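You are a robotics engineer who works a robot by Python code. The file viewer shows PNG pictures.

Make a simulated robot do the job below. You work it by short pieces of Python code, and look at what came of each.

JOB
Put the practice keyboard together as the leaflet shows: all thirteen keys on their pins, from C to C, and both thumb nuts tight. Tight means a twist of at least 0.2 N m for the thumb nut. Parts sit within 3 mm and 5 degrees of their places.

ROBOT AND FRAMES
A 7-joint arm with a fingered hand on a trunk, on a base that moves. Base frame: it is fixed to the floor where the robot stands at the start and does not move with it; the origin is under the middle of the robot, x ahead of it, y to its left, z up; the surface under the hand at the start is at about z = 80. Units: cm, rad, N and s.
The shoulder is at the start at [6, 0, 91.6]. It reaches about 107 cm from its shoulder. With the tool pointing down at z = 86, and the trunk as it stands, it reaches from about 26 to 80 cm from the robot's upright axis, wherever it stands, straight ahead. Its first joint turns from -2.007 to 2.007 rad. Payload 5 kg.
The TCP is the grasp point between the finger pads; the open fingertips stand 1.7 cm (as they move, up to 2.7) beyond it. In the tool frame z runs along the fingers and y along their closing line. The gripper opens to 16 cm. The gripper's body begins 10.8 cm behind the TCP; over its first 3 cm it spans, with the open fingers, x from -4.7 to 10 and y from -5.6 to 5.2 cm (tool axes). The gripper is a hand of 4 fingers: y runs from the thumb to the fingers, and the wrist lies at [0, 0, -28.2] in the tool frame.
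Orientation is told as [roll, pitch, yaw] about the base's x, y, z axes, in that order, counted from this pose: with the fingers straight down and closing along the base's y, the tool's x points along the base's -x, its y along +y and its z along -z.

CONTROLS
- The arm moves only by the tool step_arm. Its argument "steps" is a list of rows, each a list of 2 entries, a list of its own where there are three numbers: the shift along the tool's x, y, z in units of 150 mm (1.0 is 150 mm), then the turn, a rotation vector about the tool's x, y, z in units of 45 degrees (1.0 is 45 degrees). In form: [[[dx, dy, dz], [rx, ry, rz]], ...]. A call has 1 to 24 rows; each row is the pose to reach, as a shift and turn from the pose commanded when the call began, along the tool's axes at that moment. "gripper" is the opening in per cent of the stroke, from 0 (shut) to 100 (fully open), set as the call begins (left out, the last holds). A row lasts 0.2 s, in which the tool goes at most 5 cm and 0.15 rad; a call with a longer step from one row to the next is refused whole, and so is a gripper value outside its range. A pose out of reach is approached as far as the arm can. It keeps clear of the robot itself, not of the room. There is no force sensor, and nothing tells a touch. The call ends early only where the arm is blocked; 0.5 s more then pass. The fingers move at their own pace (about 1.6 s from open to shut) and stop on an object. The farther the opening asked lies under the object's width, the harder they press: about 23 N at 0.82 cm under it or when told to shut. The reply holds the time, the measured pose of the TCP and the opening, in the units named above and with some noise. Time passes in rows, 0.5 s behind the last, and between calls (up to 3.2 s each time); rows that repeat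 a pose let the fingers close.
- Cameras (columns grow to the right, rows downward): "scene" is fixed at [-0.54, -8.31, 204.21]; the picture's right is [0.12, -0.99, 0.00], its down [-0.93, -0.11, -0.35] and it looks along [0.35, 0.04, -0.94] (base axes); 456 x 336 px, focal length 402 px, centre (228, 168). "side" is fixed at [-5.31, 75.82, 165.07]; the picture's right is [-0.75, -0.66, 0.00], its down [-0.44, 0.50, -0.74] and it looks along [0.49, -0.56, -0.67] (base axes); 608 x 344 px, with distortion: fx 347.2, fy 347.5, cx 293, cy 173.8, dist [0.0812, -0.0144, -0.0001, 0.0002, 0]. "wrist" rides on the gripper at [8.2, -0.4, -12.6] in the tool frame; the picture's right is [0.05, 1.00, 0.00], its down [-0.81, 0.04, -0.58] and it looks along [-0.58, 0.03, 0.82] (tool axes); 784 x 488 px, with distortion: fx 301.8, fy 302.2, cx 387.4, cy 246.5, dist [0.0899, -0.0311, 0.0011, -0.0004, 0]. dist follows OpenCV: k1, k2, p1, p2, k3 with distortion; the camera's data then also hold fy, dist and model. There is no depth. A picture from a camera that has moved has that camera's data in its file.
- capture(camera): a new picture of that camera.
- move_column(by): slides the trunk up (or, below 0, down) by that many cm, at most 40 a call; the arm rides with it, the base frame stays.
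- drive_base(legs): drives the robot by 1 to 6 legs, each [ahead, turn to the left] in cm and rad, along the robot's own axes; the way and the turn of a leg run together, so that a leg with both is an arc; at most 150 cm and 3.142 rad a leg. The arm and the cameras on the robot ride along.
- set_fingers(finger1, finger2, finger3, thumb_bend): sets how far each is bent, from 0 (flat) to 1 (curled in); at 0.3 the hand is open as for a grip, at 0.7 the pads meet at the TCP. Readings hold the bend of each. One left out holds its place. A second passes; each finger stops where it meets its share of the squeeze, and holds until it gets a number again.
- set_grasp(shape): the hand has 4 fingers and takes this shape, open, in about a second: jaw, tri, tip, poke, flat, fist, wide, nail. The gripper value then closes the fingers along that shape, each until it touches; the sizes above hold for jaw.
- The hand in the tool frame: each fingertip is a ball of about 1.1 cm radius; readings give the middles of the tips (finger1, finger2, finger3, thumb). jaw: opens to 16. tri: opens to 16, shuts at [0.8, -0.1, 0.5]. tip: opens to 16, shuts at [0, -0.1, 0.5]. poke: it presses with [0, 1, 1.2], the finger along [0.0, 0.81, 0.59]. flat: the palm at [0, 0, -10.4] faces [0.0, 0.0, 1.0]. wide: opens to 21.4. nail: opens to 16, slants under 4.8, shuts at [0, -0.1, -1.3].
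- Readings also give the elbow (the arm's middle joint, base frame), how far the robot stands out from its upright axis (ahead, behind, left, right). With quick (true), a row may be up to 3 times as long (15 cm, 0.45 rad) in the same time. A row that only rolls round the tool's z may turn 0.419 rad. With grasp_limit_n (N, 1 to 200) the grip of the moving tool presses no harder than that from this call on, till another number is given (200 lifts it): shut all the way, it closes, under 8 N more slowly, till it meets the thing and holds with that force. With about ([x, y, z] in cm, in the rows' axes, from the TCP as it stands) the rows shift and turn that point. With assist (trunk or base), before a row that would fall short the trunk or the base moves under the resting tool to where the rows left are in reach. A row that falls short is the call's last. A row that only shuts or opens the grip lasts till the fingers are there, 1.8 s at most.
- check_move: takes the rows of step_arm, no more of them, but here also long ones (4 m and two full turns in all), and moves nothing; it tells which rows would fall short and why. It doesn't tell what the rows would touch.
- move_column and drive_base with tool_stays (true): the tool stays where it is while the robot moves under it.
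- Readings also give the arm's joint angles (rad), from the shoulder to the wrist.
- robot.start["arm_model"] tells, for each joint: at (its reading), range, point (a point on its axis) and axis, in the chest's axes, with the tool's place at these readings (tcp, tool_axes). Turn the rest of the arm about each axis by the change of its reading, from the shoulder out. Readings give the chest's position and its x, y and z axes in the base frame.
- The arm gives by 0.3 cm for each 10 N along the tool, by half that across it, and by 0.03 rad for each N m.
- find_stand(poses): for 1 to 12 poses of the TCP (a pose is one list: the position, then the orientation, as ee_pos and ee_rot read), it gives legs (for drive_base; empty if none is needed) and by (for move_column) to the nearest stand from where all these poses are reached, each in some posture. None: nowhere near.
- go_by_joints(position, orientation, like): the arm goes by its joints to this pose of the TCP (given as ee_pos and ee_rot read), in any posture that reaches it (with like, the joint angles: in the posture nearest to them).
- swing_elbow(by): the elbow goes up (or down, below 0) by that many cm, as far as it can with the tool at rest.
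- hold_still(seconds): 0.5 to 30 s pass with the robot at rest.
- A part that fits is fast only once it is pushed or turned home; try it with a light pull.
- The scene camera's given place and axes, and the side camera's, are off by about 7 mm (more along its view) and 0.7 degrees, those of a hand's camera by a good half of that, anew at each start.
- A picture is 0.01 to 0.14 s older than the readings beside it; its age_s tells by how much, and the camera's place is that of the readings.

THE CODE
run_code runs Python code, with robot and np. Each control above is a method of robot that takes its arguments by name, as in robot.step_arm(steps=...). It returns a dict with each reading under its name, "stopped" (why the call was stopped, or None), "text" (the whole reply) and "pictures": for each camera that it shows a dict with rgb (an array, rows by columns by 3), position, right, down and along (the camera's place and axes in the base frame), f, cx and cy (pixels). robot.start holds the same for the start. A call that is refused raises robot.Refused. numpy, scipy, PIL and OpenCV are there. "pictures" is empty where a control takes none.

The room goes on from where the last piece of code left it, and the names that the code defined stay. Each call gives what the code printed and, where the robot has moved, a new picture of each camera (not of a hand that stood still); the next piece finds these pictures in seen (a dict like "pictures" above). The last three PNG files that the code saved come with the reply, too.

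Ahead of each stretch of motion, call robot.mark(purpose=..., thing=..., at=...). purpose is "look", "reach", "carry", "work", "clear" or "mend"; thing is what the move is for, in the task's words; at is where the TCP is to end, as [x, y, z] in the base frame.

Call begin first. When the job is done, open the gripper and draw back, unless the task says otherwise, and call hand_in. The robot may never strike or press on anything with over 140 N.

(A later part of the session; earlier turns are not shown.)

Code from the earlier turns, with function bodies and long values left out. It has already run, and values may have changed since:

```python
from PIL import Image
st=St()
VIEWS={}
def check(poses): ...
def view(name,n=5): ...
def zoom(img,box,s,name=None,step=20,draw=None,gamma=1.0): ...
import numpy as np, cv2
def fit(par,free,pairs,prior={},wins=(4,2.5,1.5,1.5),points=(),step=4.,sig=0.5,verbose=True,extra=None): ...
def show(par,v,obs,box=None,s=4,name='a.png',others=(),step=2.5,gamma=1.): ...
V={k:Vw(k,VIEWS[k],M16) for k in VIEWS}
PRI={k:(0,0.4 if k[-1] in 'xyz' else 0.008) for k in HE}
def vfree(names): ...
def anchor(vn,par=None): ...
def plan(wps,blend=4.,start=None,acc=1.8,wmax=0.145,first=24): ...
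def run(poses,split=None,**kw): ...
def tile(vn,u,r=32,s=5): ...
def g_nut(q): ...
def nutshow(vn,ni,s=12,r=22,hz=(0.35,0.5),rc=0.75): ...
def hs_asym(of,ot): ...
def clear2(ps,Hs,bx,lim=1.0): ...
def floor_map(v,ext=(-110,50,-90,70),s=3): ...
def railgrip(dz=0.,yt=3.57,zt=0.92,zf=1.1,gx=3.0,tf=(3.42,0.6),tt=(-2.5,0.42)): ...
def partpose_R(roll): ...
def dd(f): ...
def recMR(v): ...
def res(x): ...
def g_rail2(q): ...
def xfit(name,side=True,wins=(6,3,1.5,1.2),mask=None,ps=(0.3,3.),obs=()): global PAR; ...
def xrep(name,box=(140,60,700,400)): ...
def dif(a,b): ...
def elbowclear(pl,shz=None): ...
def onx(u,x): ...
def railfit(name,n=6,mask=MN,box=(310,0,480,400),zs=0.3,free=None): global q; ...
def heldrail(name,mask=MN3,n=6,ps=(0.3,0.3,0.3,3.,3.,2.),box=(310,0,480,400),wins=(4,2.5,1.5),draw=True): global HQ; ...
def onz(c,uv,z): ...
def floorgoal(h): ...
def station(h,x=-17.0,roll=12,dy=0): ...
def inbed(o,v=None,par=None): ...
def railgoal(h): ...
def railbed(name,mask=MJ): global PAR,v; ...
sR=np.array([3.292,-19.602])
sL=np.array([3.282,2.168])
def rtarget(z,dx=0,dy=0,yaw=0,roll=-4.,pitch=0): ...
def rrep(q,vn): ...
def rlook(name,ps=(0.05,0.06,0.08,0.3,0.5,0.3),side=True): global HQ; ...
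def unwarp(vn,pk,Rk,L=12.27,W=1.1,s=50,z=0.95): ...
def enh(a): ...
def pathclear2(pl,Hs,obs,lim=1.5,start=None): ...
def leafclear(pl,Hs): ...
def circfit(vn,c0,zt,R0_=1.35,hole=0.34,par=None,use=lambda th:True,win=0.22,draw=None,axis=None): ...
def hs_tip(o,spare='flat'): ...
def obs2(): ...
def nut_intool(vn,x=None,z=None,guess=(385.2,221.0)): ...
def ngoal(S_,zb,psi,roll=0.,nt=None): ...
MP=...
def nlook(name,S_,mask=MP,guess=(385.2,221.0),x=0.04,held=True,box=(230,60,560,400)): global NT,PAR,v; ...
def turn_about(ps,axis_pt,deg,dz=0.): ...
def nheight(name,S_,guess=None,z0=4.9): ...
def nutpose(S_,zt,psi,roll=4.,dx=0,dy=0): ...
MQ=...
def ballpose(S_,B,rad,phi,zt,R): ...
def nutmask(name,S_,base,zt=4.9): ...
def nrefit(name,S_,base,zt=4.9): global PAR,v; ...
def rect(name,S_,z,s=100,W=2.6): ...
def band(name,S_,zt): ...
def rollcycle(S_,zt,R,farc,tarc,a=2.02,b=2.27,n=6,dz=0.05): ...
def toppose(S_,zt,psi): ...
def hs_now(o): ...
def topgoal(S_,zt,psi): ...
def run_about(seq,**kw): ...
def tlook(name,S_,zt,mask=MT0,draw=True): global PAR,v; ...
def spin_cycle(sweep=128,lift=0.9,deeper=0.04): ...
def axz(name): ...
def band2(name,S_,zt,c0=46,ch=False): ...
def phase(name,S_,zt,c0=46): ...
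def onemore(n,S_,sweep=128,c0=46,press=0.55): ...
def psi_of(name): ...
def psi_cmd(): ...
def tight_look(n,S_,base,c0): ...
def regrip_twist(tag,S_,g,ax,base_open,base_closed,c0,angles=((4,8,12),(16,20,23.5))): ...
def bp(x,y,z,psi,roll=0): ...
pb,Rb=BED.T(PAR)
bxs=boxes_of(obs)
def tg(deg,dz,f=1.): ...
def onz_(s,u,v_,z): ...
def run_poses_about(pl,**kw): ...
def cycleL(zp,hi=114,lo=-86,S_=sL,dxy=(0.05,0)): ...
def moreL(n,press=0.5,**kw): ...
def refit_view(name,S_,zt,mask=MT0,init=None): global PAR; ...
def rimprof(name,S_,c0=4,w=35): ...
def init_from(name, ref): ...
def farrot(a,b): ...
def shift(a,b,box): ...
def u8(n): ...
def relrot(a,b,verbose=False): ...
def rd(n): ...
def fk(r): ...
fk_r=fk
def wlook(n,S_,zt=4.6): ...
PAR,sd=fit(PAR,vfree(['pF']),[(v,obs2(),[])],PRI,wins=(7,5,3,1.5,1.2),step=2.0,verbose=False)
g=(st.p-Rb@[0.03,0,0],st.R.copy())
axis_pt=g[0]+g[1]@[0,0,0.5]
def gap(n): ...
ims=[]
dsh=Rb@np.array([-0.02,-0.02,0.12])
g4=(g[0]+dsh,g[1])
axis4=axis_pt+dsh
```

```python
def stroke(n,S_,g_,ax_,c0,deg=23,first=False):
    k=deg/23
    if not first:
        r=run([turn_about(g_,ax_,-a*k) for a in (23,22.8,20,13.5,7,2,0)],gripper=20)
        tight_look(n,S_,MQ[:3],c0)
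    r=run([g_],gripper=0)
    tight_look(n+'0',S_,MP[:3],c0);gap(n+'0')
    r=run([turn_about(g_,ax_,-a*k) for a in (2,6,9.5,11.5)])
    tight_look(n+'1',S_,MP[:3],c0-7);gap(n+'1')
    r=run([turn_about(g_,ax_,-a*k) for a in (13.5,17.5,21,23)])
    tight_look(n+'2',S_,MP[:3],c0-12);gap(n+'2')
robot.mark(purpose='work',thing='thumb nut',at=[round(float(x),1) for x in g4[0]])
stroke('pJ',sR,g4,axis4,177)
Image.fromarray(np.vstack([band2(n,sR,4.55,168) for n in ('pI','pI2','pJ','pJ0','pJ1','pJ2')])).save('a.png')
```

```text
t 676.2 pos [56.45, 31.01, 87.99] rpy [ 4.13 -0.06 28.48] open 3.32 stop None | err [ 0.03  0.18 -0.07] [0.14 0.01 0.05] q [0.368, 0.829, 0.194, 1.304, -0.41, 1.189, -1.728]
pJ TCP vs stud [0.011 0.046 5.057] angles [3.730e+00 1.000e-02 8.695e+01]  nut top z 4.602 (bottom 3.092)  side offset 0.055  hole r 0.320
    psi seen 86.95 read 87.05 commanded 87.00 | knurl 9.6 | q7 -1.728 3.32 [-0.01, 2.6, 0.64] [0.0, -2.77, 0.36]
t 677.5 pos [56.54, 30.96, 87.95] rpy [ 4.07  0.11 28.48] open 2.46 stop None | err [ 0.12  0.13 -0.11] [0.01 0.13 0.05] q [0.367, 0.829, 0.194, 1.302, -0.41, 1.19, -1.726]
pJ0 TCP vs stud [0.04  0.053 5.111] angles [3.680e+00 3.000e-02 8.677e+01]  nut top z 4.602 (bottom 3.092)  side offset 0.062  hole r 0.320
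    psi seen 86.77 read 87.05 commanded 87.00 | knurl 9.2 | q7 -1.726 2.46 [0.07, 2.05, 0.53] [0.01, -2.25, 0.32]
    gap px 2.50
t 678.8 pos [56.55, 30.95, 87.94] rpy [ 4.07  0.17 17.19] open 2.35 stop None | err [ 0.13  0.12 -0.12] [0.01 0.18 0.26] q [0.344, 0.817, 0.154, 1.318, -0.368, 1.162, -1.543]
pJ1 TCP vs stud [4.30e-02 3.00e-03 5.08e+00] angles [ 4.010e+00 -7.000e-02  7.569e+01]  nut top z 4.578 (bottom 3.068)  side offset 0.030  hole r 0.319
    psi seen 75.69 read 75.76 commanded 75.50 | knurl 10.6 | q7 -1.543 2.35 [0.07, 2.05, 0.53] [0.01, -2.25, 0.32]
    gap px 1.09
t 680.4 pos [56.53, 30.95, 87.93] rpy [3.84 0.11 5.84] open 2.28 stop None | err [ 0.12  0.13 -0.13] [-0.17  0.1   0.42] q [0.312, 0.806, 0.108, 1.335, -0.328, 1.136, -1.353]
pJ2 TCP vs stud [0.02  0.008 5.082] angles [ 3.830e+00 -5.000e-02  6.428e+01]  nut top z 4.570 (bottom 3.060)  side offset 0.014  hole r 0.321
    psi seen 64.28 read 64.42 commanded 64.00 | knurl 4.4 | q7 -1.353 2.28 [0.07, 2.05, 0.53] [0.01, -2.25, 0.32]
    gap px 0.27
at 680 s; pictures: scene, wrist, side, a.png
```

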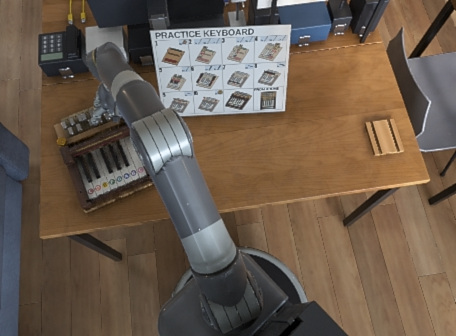

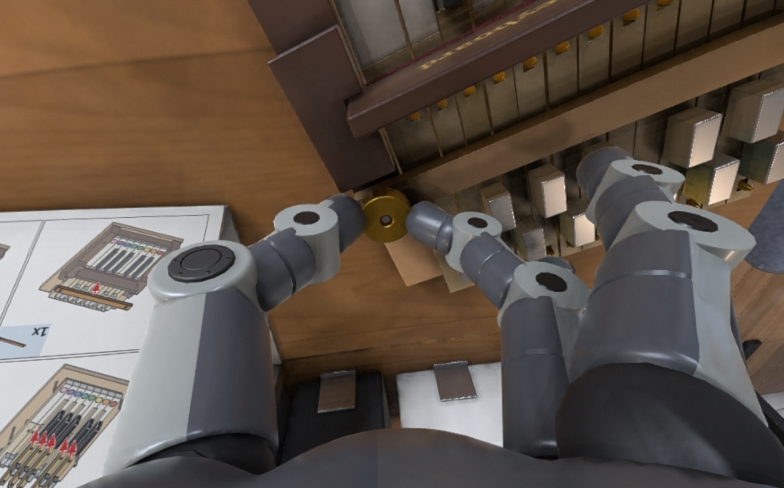

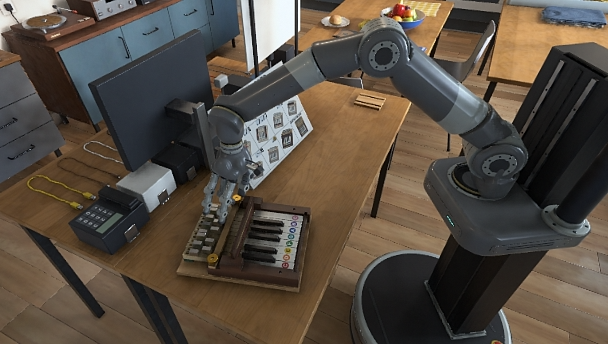

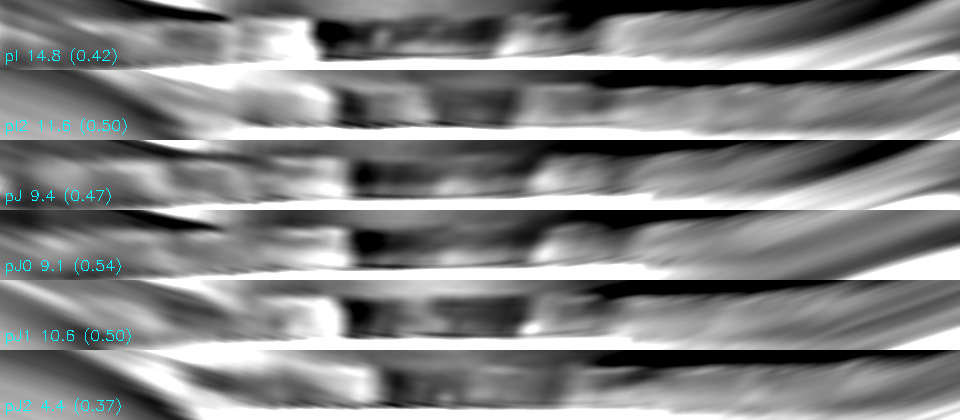

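```python
for psi in (92,90,88,66,64,62,60):
    q_=nutpose(sR,5.05,psi,roll=4);print(psi,'open',clear2(q_,hs_tip(3.3,'flat'),bxs,lim=0.6),'| shut',clear2(q_,hs_tip(2.3,'drift'),bxs,lim=0.6))
for psi in (125,120,115,110,90,72,68,64,60):
    q_=nutpose(sL,5.05,psi,roll=0);print('L',psi,'open',clear2(q_,hs_tip(3.3,'flat'),bxs,lim=0.6),'| shut',clear2(q_,hs_tip(2.3,'drift'),bxs,lim=0.6))
robot.mark(purpose='work',thing='thumb nut',at=[round(float(x),1) for x in g4[0]])
r=run([turn_about(g4,axis4,-a) for a in (23,22.8,20,13,6,0.5,-2)],gripper=20)
tight_look('pK',sR,MQ[:3],177)
Image.fromarray(np.vstack([band2(n,sR,4.55,168) for n in ('nU','nWo','pG','pI','pJ','pK')])).save('a.png')
```

```text
92 open {'sboard': (0.17, '1'), 'xr': (0.5, '2')} | shut {'sboard': (0.2, '1'), 'xr': (0.47, '2')}
90 open {'sboard': (0.58, '1'), 'xr': (0.5, '2')} | shut {'sboard': (0.53, '1'), 'xr': (0.47, '2')}
88 open {'xr': (0.5, '2')} | shut {'xr': (0.47, '2')}
66 open {'scR': (0.46, 'T'), 'xr': (0.52, '2')} | shut {'scR': (0.29, 'T'), 'xr': (0.36, 'T')}
64 open {'scR': (0.37, 'T'), 'xr': (0.53, '2')} | shut {'scR': (0.21, 'T'), 'xr': (0.35, 'T')}
62 open {'scR': (0.28, 'T'), 'xr': (0.55, '2')} | shut {'scR': (0.13, 'T'), 'xr': (0.34, 'T')}
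60 open {'scR': (0.19, 'T'), 'xr': (0.57, '2')} | shut {'scR': (0.04, 'T'), 'xr': (0.33, 'T')}
L 125 open {'sk4': (0.14, 'T'), 'scL': (0.06, '2'), 'xr': (0.48, 'T')} | shut {'sk4': (0.41, 'T'), 'scL': (0.0, '2'), 'xr': (0.37, 'T')}
L 120 open {'sk4': (0.16, 'T'), 'scL': (0.29, '2'), 'xr': (0.39, 'T')} | shut {'sk4': (0.42, 'T'), 'scL': (0.21, '2'), 'xr': (0.32, 'T')}
L 115 open {'sk4': (0.23, 'T'), 'scL': (0.51, '2'), 'xr': (0.33, 'T')} | shut {'sk4': (0.47, 'T'), 'scL': (0.41, '2'), 'xr': (0.3, 'T')}
L 110 open {'sk4': (0.35, 'T'), 'xr': (0.29, 'T')} | shut {'sk4': (0.56, 'T'), 'xr': (0.29, 'T')}
L 90 open {'xr': (0.29, 'T')} | shut {'xr': (0.29, 'T')}
L 72 open {'xr': (0.29, 'T')} | shut {'scL': (0.5, 'T'), 'xr': (0.29, 'T')}
L 68 open {'scL': (0.5, 'T'), 'xr': (0.3, 'T')} | shut {'scL': (0.34, 'T'), 'xr': (0.29, 'T')}
L 64 open {'scL': (0.31, 'T'), 'xr': (0.34, 'T')} | shut {'scL': (0.17, 'T'), 'xr': (0.3, 'T')}
L 60 open {'scL': (0.13, 'T'), 'xr': (0.39, 'T')} | shut {'scL': (-0.0, 'T'), 'xr': (0.32, 'T')}
t 682.8 pos [56.52, 30.94, 87.9] rpy [ 4.07  0.06 30.14] open 3.26 stop None | err [ 0.1   0.11 -0.16] [ 0.03  0.08 -0.29] q [0.372, 0.831, 0.201, 1.3, -0.419, 1.19, -1.754]
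pK TCP vs stud [0.011 0.018 5.09 ] angles [ 3.630e+00 -5.000e-02  8.852e+01]  nut top z 4.586 (bottom 3.076)  side offset 0.061  hole r 0.321
    psi seen 88.52 read 88.71 commanded 89.00 | knurl 3.0 | q7 -1.754 3.26 [0.03, 2.56, 0.63] [0.03, -2.85, 0.35]
at 683 s; pictures: scene, wrist, side, a.png
```

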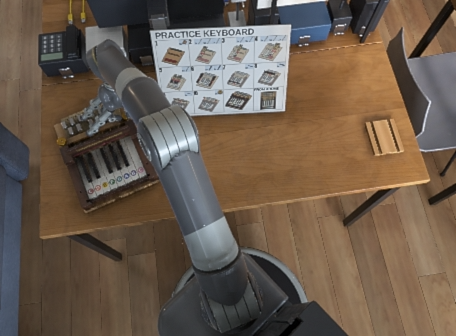

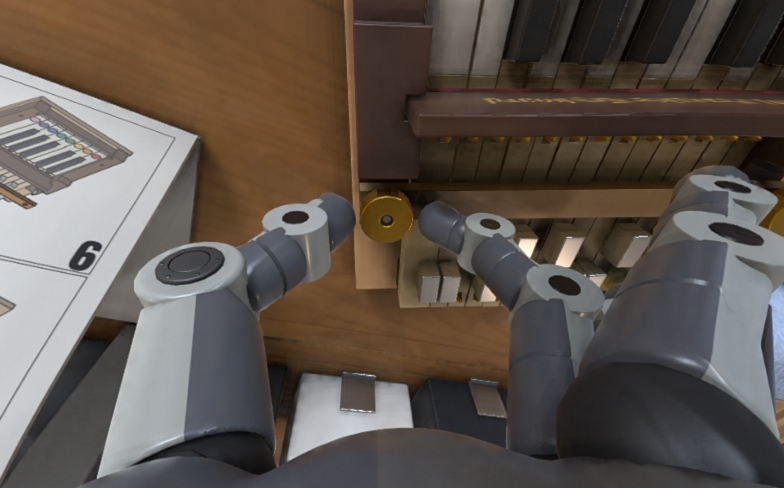

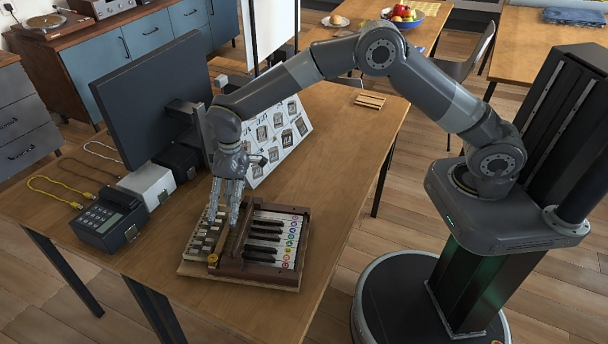

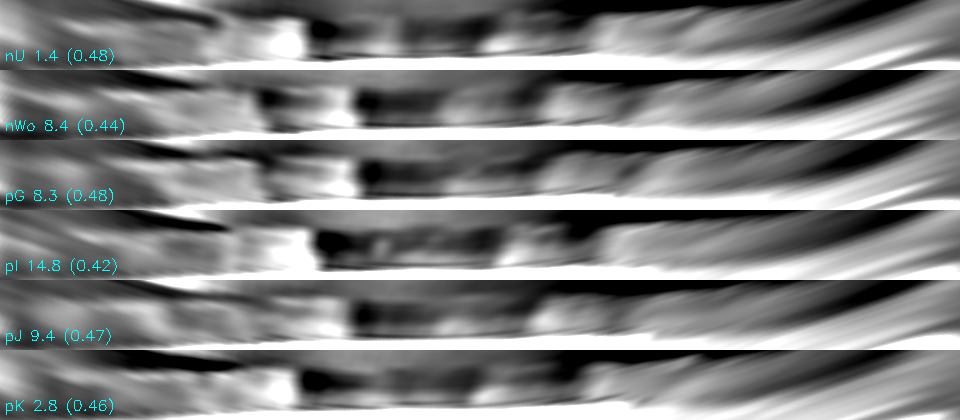

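```python
g5=turn_about(g4,axis4,2)
robot.mark(purpose='work',thing='thumb nut',at=[round(float(x),1) for x in g5[0]])
stroke('pK',sR,g5,axis4,177,deg=25.5,first=True)
Image.fromarray(np.vstack([band2(n,sR,4.55,168) for n in ('pK','pK0','pK1','pK2')])).save('a.png')
```

```text
t 684.1 pos [56.43, 30.89, 87.92] rpy [ 4.07  0.06 30.65] open 2.33 stop None | err [ 0.01  0.06 -0.14] [0.03 0.08 0.23] q [0.372, 0.833, 0.202, 1.3, -0.421, 1.192, -1.761]
pK0 TCP vs stud [0.009 0.032 4.972] angles [3.630e+00 1.000e-02 8.913e+01]  nut top z 4.592 (bottom 3.082)  side offset 0.052  hole r 0.322
    psi seen 89.13 read 89.23 commanded 89.00 | knurl 3.0 | q7 -1.761 2.33 [-0.02, 1.94, 0.55] [0.02, -2.3, 0.37]
    gap px 1.04
t 685.4 pos [56.46, 30.89, 87.93] rpy [ 3.95  0.11 17.99] open 2.37 stop None | err [ 0.04  0.06 -0.13] [-0.08  0.09  0.31] q [0.344, 0.819, 0.157, 1.319, -0.374, 1.162, -1.552]
pK1 TCP vs stud [3.700e-02 4.000e-03 4.952e+00] angles [ 3.83 -0.13 76.44]  nut top z 4.571 (bottom 3.061)  side offset 0.032  hole r 0.322
    psi seen 76.44 read 76.56 commanded 76.25 | knurl 10.9 | q7 -1.552 2.37 [-0.02, 1.94, 0.55] [0.02, -2.3, 0.37]
    gap px 1.49
t 686.6 pos [56.63, 30.88, 87.94] rpy [ 4.01 -0.06  5.21] open 2.36 stop None | err [ 0.22  0.06 -0.12] [ 0.02 -0.06  0.29] q [0.312, 0.806, 0.106, 1.337, -0.328, 1.129, -1.339]
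pK2 TCP vs stud [ 0.123 -0.089  4.969] angles [ 3.81 -0.19 63.88]  nut top z 4.576 (bottom 3.066)  side offset 0.020  hole r 0.320
    psi seen 63.88 read 63.79 commanded 63.50 | knurl 8.0 | q7 -1.339 2.36 [-0.02, 1.94, 0.55] [0.02, -2.3, 0.37]
    gap px 1.21
at 687 s; pictures: scene, wrist, side, a.png
```

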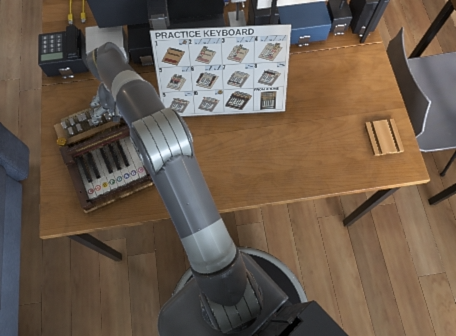

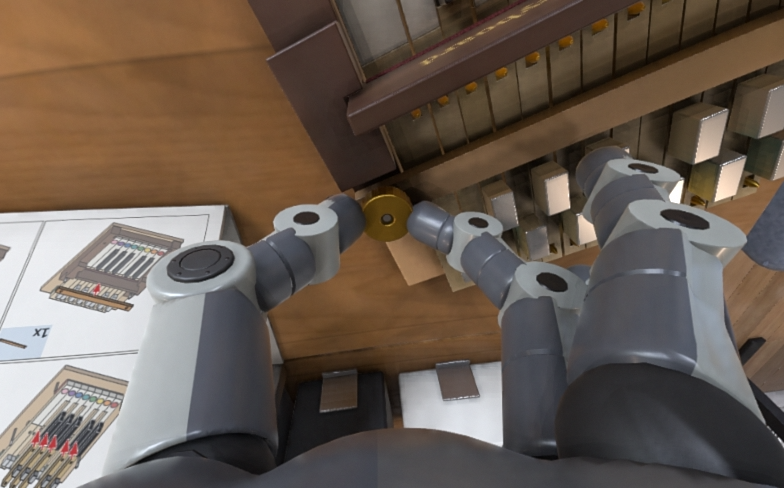

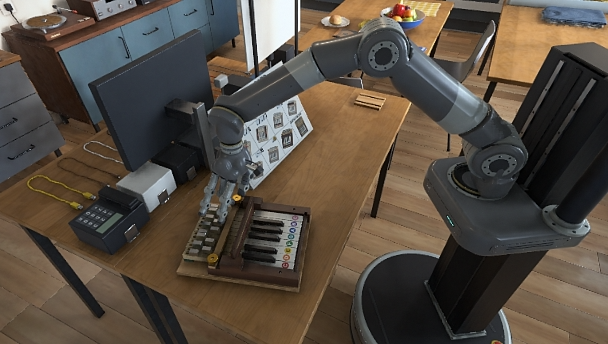

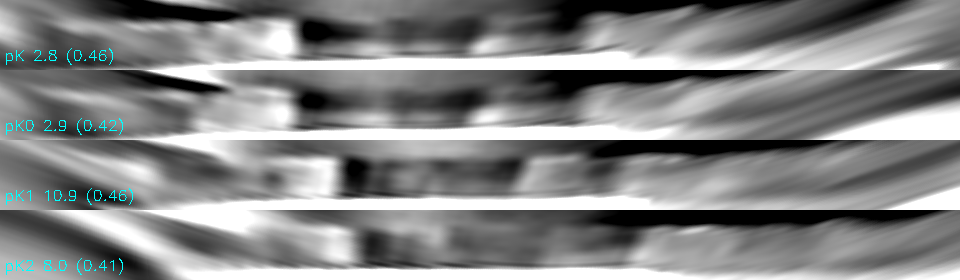

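```python
for psi in (105,100,90,70,66,64):
    q_=nutpose(sL,5.02,psi,roll=3);print('L',psi,'open',clear2(q_,hs_tip(3.3,'flat'),bxs,lim=0.6),'| shut',clear2(q_,hs_tip(2.3,'drift'),bxs,lim=0.6))
s0=(st.p.copy(),st.R.copy())
pre=[s0,(s0[0]+[0,0,0.05],s0[1])]
gL=nutpose(sL,6.7,100,3)
pl=plan([(s0[0]+[0,0,2.4],s0[1],2.0),bp(3.6,-16,8.6,70,4),bp(3.6,-6,8.6,80,3.5),bp(3.4,0.5,8.3,94,3),nutpose(sL,7.8,100,3),gL],blend=1.5,start=pre[-1])
print(len(pl),pathclear2(pl,hs_tip(3.3,'both'),obs2(),lim=1.5,start=pre[-1]),leafclear(pl,hs_tip(3.3,'flat')))
check(pre+pl)
for p,R in pl: print((Rb.T@(p-pb)).round(1),round(np.degrees(np.arctan2(*(Rb.T@R[:,1])[[1,0]]))),end=' | ')
```

```text
L 105 open {'sk4': (0.37, 'T'), 'xr': (0.11, 'T')} | shut {'sk4': (0.57, 'T'), 'xr': (0.13, 'T')}
L 100 open {'sk4': (0.56, 'T'), 'xr': (0.11, 'T')} | shut {'xr': (0.13, 'T')}
L 90 open {'xr': (0.11, 'T')} | shut {'xr': (0.13, 'T')}
L 70 open {'scL': (0.59, 'T'), 'xr': (0.11, 'T')} | shut {'scL': (0.42, 'T'), 'xr': (0.13, 'T')}
L 66 open {'scL': (0.4, 'T'), 'xr': (0.14, 'T')} | shut {'scL': (0.25, 'T'), 'xr': (0.14, 'T')}
L 64 open {'scL': (0.31, 'T'), 'xr': (0.16, 'T')} | shut {'scL': (0.17, 'T'), 'xr': (0.14, 'T')}
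9 {'sA': (1.38, '3', 0), 'scR': (0.42, 'T', 0), 'xr': (1.21, 'T', 0)} 8.8
11 rows; check: every row is in reach
fingertips at the last pose, as now bent (base frame): [[36.6, 54.7, 89.6], [43.8, 51.1, 89.1], [40.2, 59.6, 90.3], [46.6, 47.8, 89.2]]
[  3.2 -19.7   6.4] 63 | [  3.4 -18.4   7.9] 66 | [  3.6 -15.    8.6] 71 | [  3.6 -10.7   8.6] 75 | [ 3.6 -6.3  8.6] 80 | [ 3.5 -2.5  8.4] 88 | [3.4 0.7 8.2] 95 | [3.3 2.  7.7] 100 | [3.3 2.1 6.7] 100 |
at 687 s; pictures: scene, wrist, side
```

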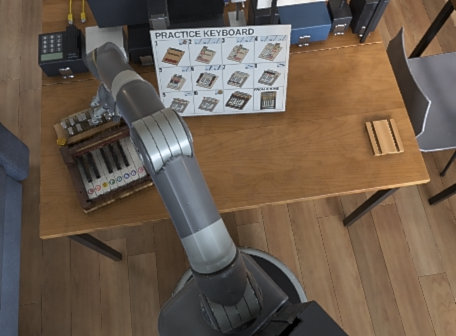

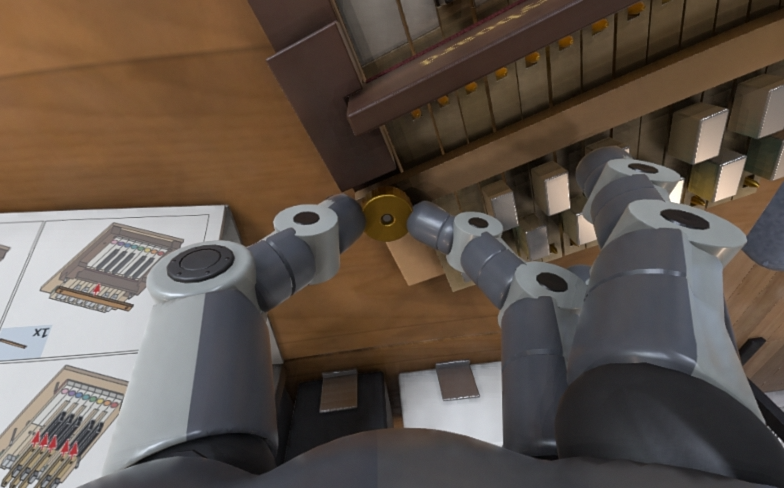

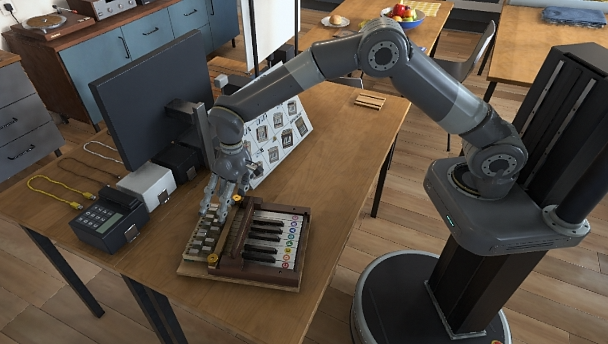

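```python
pre=[s0,(s0[0]+[0,0,0.03],s0[1]),(s0[0]+[0,0,0.35],s0[1])]
gL=nutpose(sL,6.7,100,0)
pl=plan([(s0[0]+[0,0,2.6],s0[1],2.0),bp(3.6,-16,8.6,70,4),bp(3.6,-6,8.6,80,2.5),bp(3.4,0.5,8.3,94,0.5),nutpose(sL,7.8,100,0),gL],blend=1.5,start=pre[-1])
print(pathclear2(pl,hs_tip(3.3,'both'),obs2(),lim=1.5,start=pre[-1]))
robot.mark(purpose='reach',thing='thumb nut',at=[round(float(x),1) for x in nutpose(sL,5.05,100,0)[0]])
r=run(pre+pl,gripper=20)
view('pL',8);V['pL']=v=nutmask('pL',sL,MQ[:3],4.56)
PAR,sd=fit(PAR,vfree(['pL']),[(v,obs2(),[])],PRI,wins=(7,5,3,1.5,1.2),step=2.0,verbose=False)
nrefit('pL',sL,MQ[:3],4.56);print(phase('pL',sL,4.6,190),np.round(np.median(np.abs(np.concatenate([r_[m['ww']>0] for m,r_ in zip(fit.M,fit.R)]))),2))
show(PAR,V['pL'],obs2(),(130,0,560,400),2.5,'a.png')
```

```text
{'scR': (0.54, 'T', 0), 'xr': (1.46, 'T', 0)}
t 690.1 pos [44.98, 49.47, 89.68] rpy [-0.11  0.17 41.37] open 3.2 stop None | err [-0.1  -0.    0.01] [-0.2   0.05 -0.06] q [0.003, 0.974, 0.194, 0.984, -0.579, 1.421, -1.672]
pL TCP vs stud [-0.073  0.051  6.588] angles [-2.0000e-01 -2.0000e-02  1.0003e+02]  nut top z 4.543 (bottom 3.033)  side offset 0.001  hole r 0.319
3.137431907053676 0.36
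at 690 s; pictures: scene, wrist, side, a.png
```

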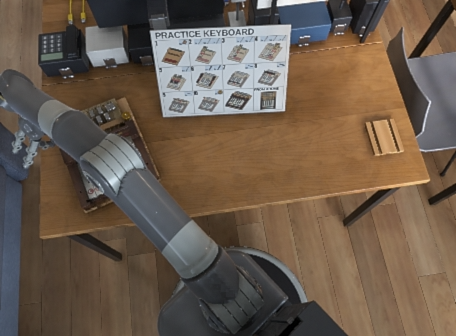

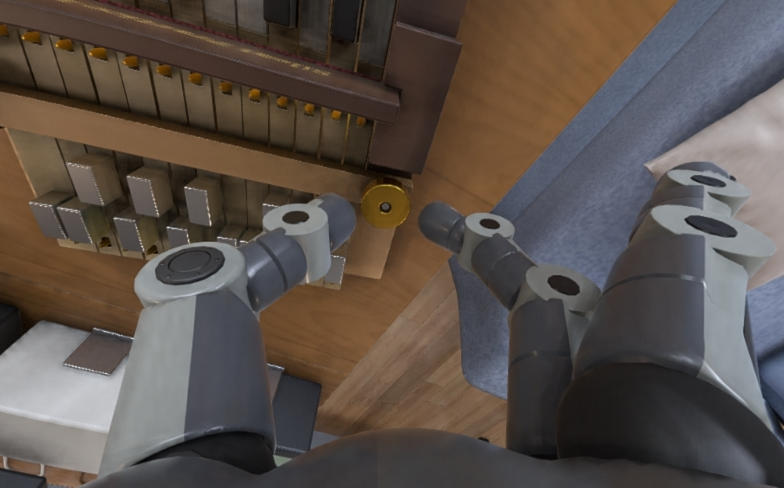

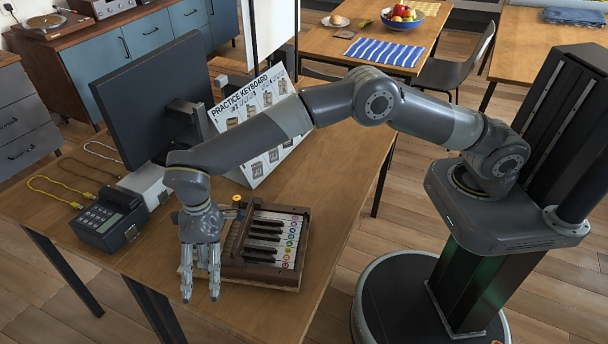

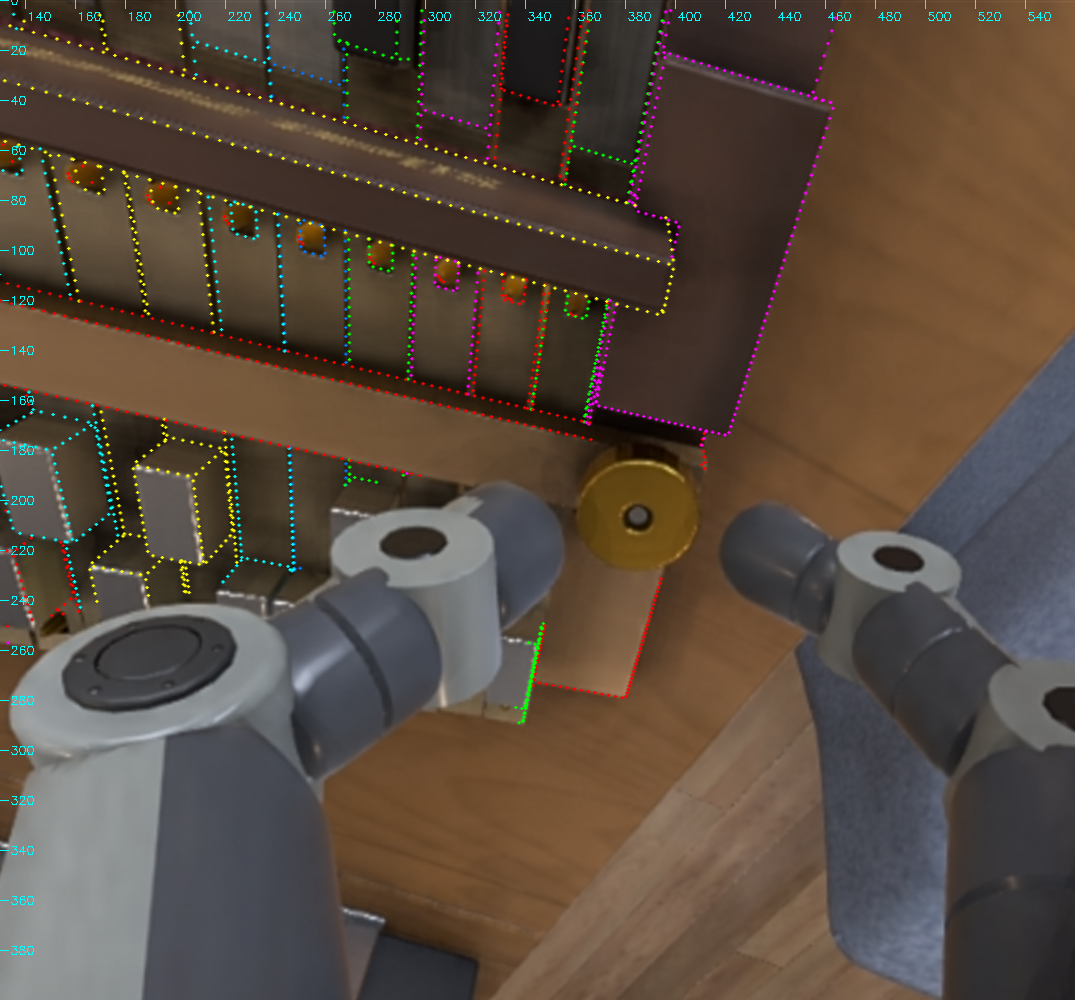

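```python
anchor('pL')
SL2=np.array(sL)+[-0.02,0]
robot.mark(purpose='reach',thing='thumb nut',at=[round(float(x),1) for x in nutpose(SL2,5.02,100,0)[0]])
r=run([nutpose(SL2,z,100,0) for z in (6.3,5.7,5.25,5.02)])
tight_look('pM',sL,MQ[:3],185)
zoom(VIEWS['pM']['rgb'],(330,150,440,260),8,'b.png',10,gamma=0.7)
```

```text
anchor shift [-0.089  0.005 -0.112] rot [-0.14 -0.15  0.03]
t 691.4 pos [45.27, 49.53, 88.07] rpy [ 0.29 -0.17 41.37] open 3.2 stop None | err [0.21 0.07 0.08] [ 0.33  0.06 -0.06] q [0.012, 0.99, 0.199, 0.997, -0.565, 1.377, -1.658]
pM TCP vs stud [ 0.102 -0.084  5.082] angles [ 0.27 -0.32 99.95]  nut top z 4.555 (bottom 3.045)  side offset 0.015  hole r 0.321
    psi seen 99.95 read 99.94 commanded 100.00 | knurl 2.5 | q7 -1.658 3.2 [-0.05, 2.52, 0.63] [-0.03, -2.76, 0.42]
at 691 s; pictures: scene, wrist, side, b.png
```

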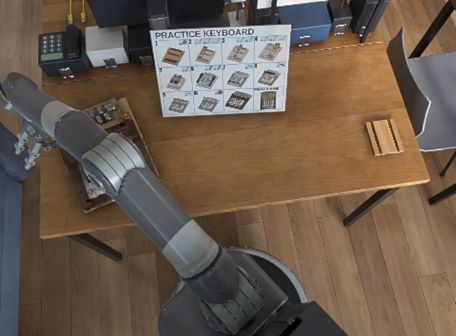

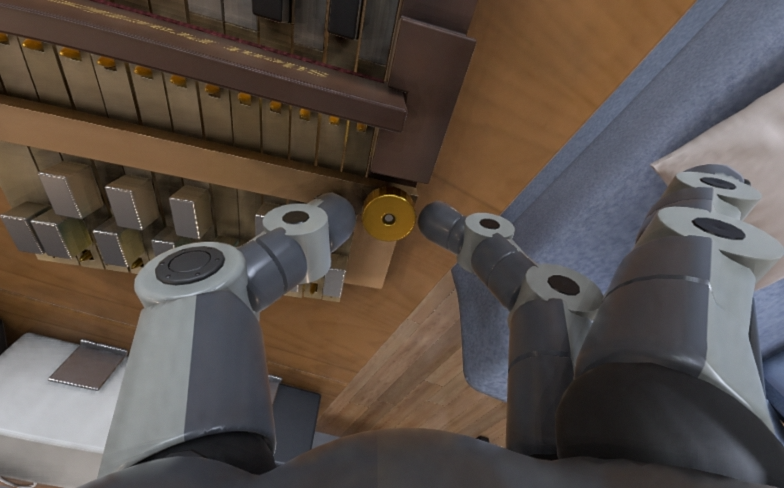

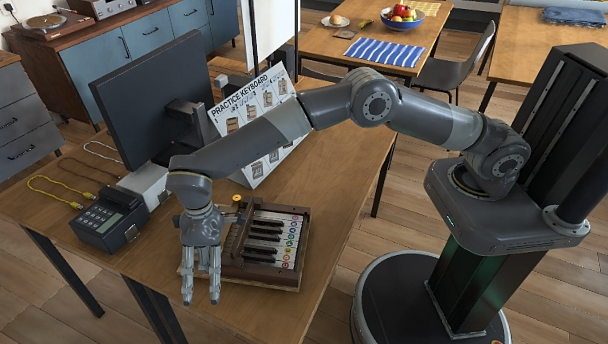

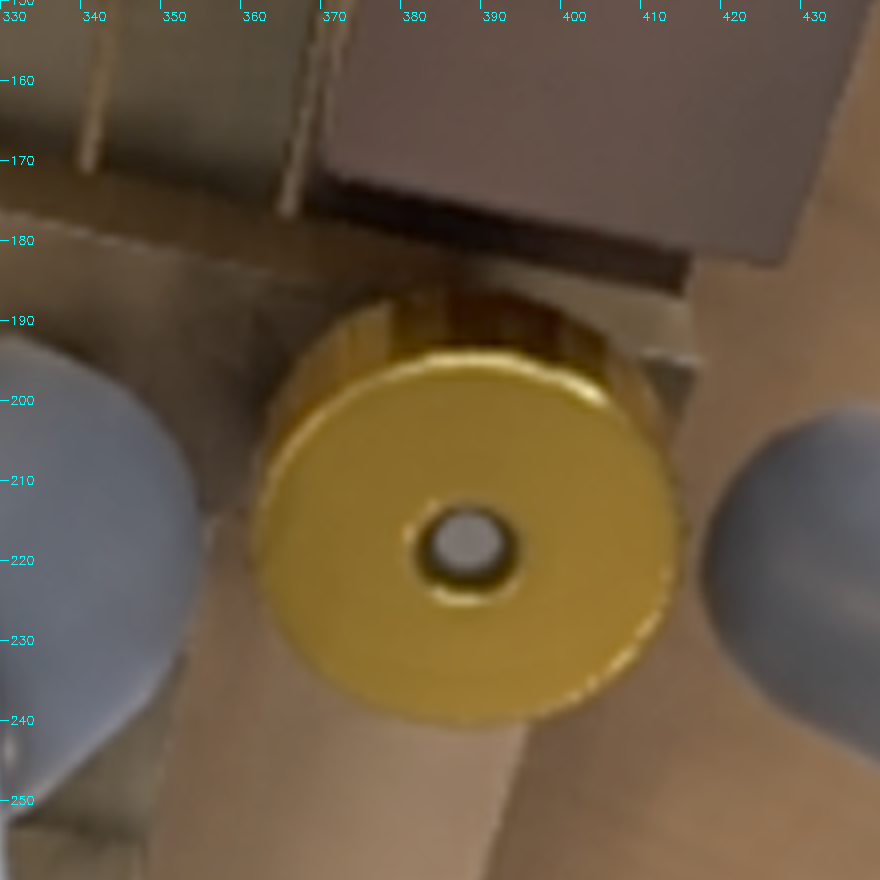

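```python
g6=(st.p+Rb@[-0.10,0.09,-0.08],st.R.copy());axis6=g6[0]+g6[1]@[0,0,0.5]
robot.mark(purpose='work',thing='thumb nut',at=[round(float(x),1) for x in g6[0]])
r=run([g6],gripper=0)
tight_look('pM0',sL,MP[:3],185);gap('pM0')
for i,seq in enumerate([(2,6,9.5,11.5),(13.5,17.5,21,23),(25,28.5,32,34)]):
    r=run([turn_about(g6,axis6,-a) for a in seq]);n='pM%d'%(i+1)
    tight_look(n,sL,MP[:3],180-7*i);gap(n)
Image.fromarray(np.vstack([band2(n,sL,4.55,176) for n in ('pM','pM0','pM1','pM2','pM3')])).save('a.png')
```

```text
t 692.0 pos [45.11, 49.72, 88.02] rpy [ 0.29 -0.17 41.37] open 2.25 stop None | err [0.18 0.23 0.11] [ 0.33  0.06 -0.06] q [0.01, 0.991, 0.199, 0.997, -0.565, 1.377, -1.656]
pM0 TCP vs stud [0.065 0.037 4.977] angles [ 0.32 -0.12 99.96]  nut top z 4.575 (bottom 3.065)  side offset 0.009  hole r 0.325
    psi seen 99.96 read 99.94 commanded 100.00 | knurl 2.9 | q7 -1.656 2.25 [-0.05, 2.16, 0.69] [0.08, -2.45, 0.38]
    gap px 8.67
t 693.9 pos [45.06, 49.71, 87.96] rpy [ 0.29 -0.11 29.79] open 2.23 stop None | err [0.13 0.22 0.05] [ 0.31  0.04 -0.13] q [-0.007, 0.986, 0.162, 1.002, -0.531, 1.37, -1.468]
pM1 TCP vs stud [0.053 0.089 4.874] angles [ 0.3  -0.2  88.41]  nut top z 4.564 (bottom 3.054)  side offset 0.010  hole r 0.324
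    psi seen 88.41 read 88.37 commanded 88.50 | knurl 14.8 | q7 -1.468 2.23 [-0.01, 1.82, 0.47] [0.05, -2.18, 0.37]
    gap px -5.73
t 694.9 pos [45.08, 49.67, 87.94] rpy [ 0.34  0.11 18.91] open 2.22 stop None | err [0.15 0.18 0.03] [0.29 0.22 0.48] q [-0.024, 0.986, 0.127, 0.998, -0.501, 1.372, -1.292]
pM2 TCP vs stud [0.022 0.043 4.895] angles [ 0.27 -0.14 78.26]  nut top z 4.559 (bottom 3.049)  side offset 0.000  hole r 0.321
    psi seen 78.26 read 77.48 commanded 77.00 | knurl 8.9 | q7 -1.292 2.22 [-0.01, 1.82, 0.47] [0.02, -2.13, 0.19]
    gap px -5.70
t 695.9 pos [45.08, 49.66, 87.96] rpy [0.4  0.   7.79] open 2.22 stop None | err [0.15 0.17 0.05] [0.4  0.05 0.37] q [-0.04, 0.981, 0.093, 1.004, -0.466, 1.365, -1.112]
pM3 TCP vs stud [ 7.700e-02 -2.000e-03  4.801e+00] angles [ 0.17 -0.23 67.02]  nut top z 4.574 (bottom 3.064)  side offset 0.033  hole r 0.320
    psi seen 67.02 read 66.37 commanded 66.00 | knurl 0.1 | q7 -1.112 2.22 [-0.01, 1.82, 0.47] [0.02, -2.13, 0.19]
    gap px -5.65
at 696 s; pictures: scene, wrist, side, a.png
```

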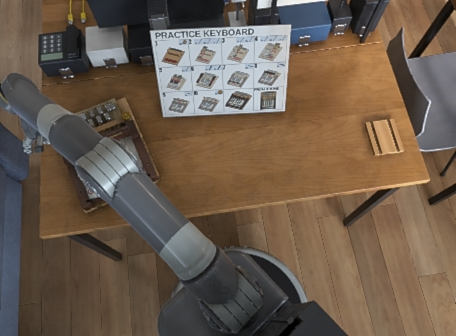

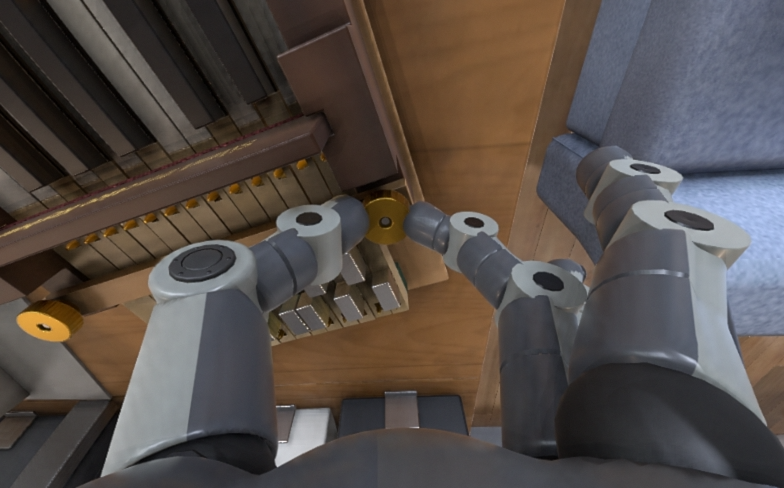

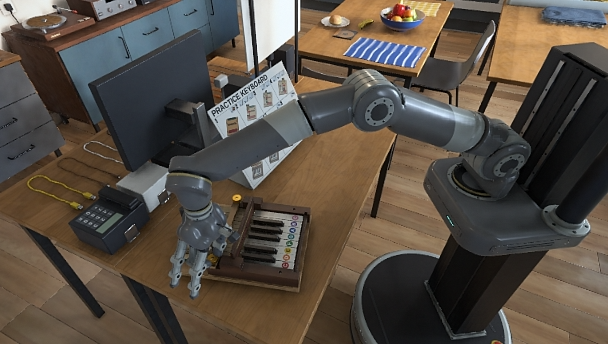

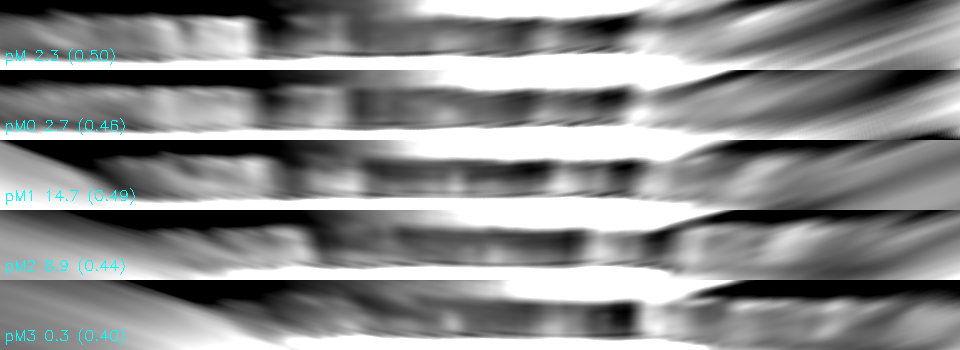

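```python
robot.mark(purpose='clear',thing='thumb nut',at=[round(float(x),1) for x in st.p])
r=run([(st.p.copy(),st.R.copy())],gripper=21)
tight_look('pN',sL,MQ[:3],166)
print(relrot('pM3','pN'))
for n in ('pM0','pM1','pM2','pM3','pN'):
    R_=fk_r(VIEWS[n]['r'])[1];print(n,'psi by joints %.2f'%np.degrees(np.arctan2(*(Rb.T@R_[:,1])[[1,0]])),'read %.2f seen %.2f'%(rd(n),psi_of(n)))
Image.fromarray(np.vstack([band2(n,sL,4.55,170) for n in ('pM2','pM3','pN')])).save('a.png')
```

```text
t 697.4 pos [45.11, 49.49, 88.0] rpy [0.29 0.   7.51] open 3.38 stop None | err [0.18 0.   0.09] [0.28 0.04 0.08] q [-0.042, 0.979, 0.091, 1.004, -0.466, 1.367, -1.107]
pN TCP vs stud [-0.069 -0.055  4.92 ] angles [ 0.41 -0.1  66.05]  nut top z 4.582 (bottom 3.072)  side offset 0.050  hole r 0.315
    psi seen 66.05 read 66.08 commanded 66.00 | knurl 1.9 | q7 -1.107 3.38 [0.06, 2.69, 0.61] [0.02, -2.93, 0.42]
(np.float64(-1.08), 450)
pM0 psi by joints 99.92 read 99.94 seen 99.96
pM1 psi by joints 88.44 read 88.37 seen 88.41
pM2 psi by joints 77.46 read 77.48 seen 78.26
pM3 psi by joints 66.41 read 66.37 seen 67.02
pN psi by joints 66.12 read 66.08 seen 66.05
at 697 s; pictures: scene, wrist, side, a.png
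```

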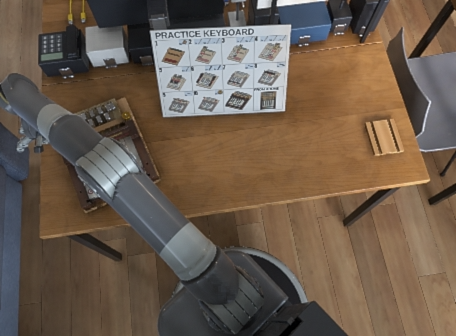

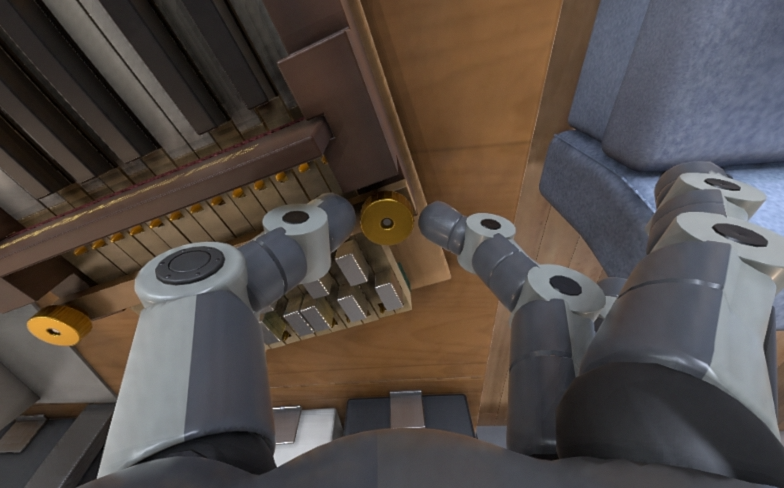

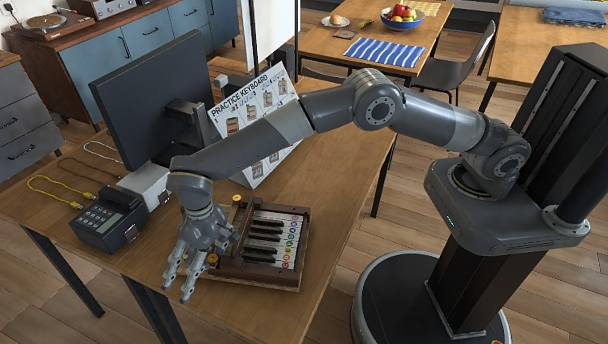

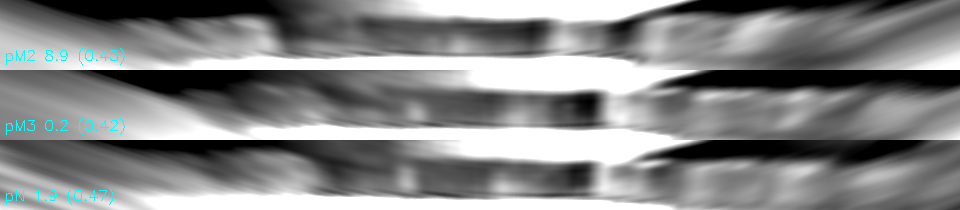

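```python
s0=(st.p.copy(),st.R.copy())
pl=plan([(s0[0]+[0,0,2.5],s0[1],1.6),bp(3.0,1.5,12.5,68,0),bp(-2,-3,19,78,0),bp(-9,-8.7,24,88,0)],blend=2.5)
k=next(i for i,(p,R) in enumerate(pl) if (Rb.T@(p-pb))[2]>10.5)+1
print(len(pl),k,pathclear2(pl[:k],hs_tip(3.4,'both'),obs2(),lim=1.5),pathclear2(pl[k:],hs_tip(16,'flat'),obs2(),lim=3,start=pl[k-1]),leafclear(pl,hs_tip(16,'flat')))
rc=check(pl)
assert 'every row is in reach' in rc['text']
robot.mark(purpose='clear',thing='thumb nut',at=[round(float(x),1) for x in pl[-1][0]])
r=run(pl[:k]);r=run(pl[k:],gripper=100)
view('fin',10);zoom(VIEWS['fin']['rgb'],(220,20,560,330),3.4,'a.png',20,gamma=0.7)
```

```text
9 4 {'scL': (0.35, 'T', 0), 'xr': (0.84, 'T', 0)} {} 24.5
9 rows; check: every row is in reach
fingertips at the last pose, as now bent (base frame): [[31.7, 43.0, 108.3], [39.1, 36.2, 106.4], [37.0, 45.9, 108.3], [41.8, 31.3, 106.6]]
t 699.4 pos [44.81, 47.29, 97.14] rpy [ 0.46  0.23 11.86] open 3.42 stop None | err [0.11 0.16 0.03] [ 0.4   0.32 -0.09] q [-0.017, 0.833, 0.098, 1.04, -0.508, 1.508, -1.255]
t 700.8 pos [40.46, 33.85, 106.97] rpy [ 0.17 -0.17 29.51] open 15.9 stop None | err [ 0.2   0.05 -0.  ] [ 0.23 -0.07  0.08] q [0.133, 0.393, 0.166, 1.515, -0.487, 1.466, -1.611]
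at 701 s; pictures: scene, wrist, side, a.png
```

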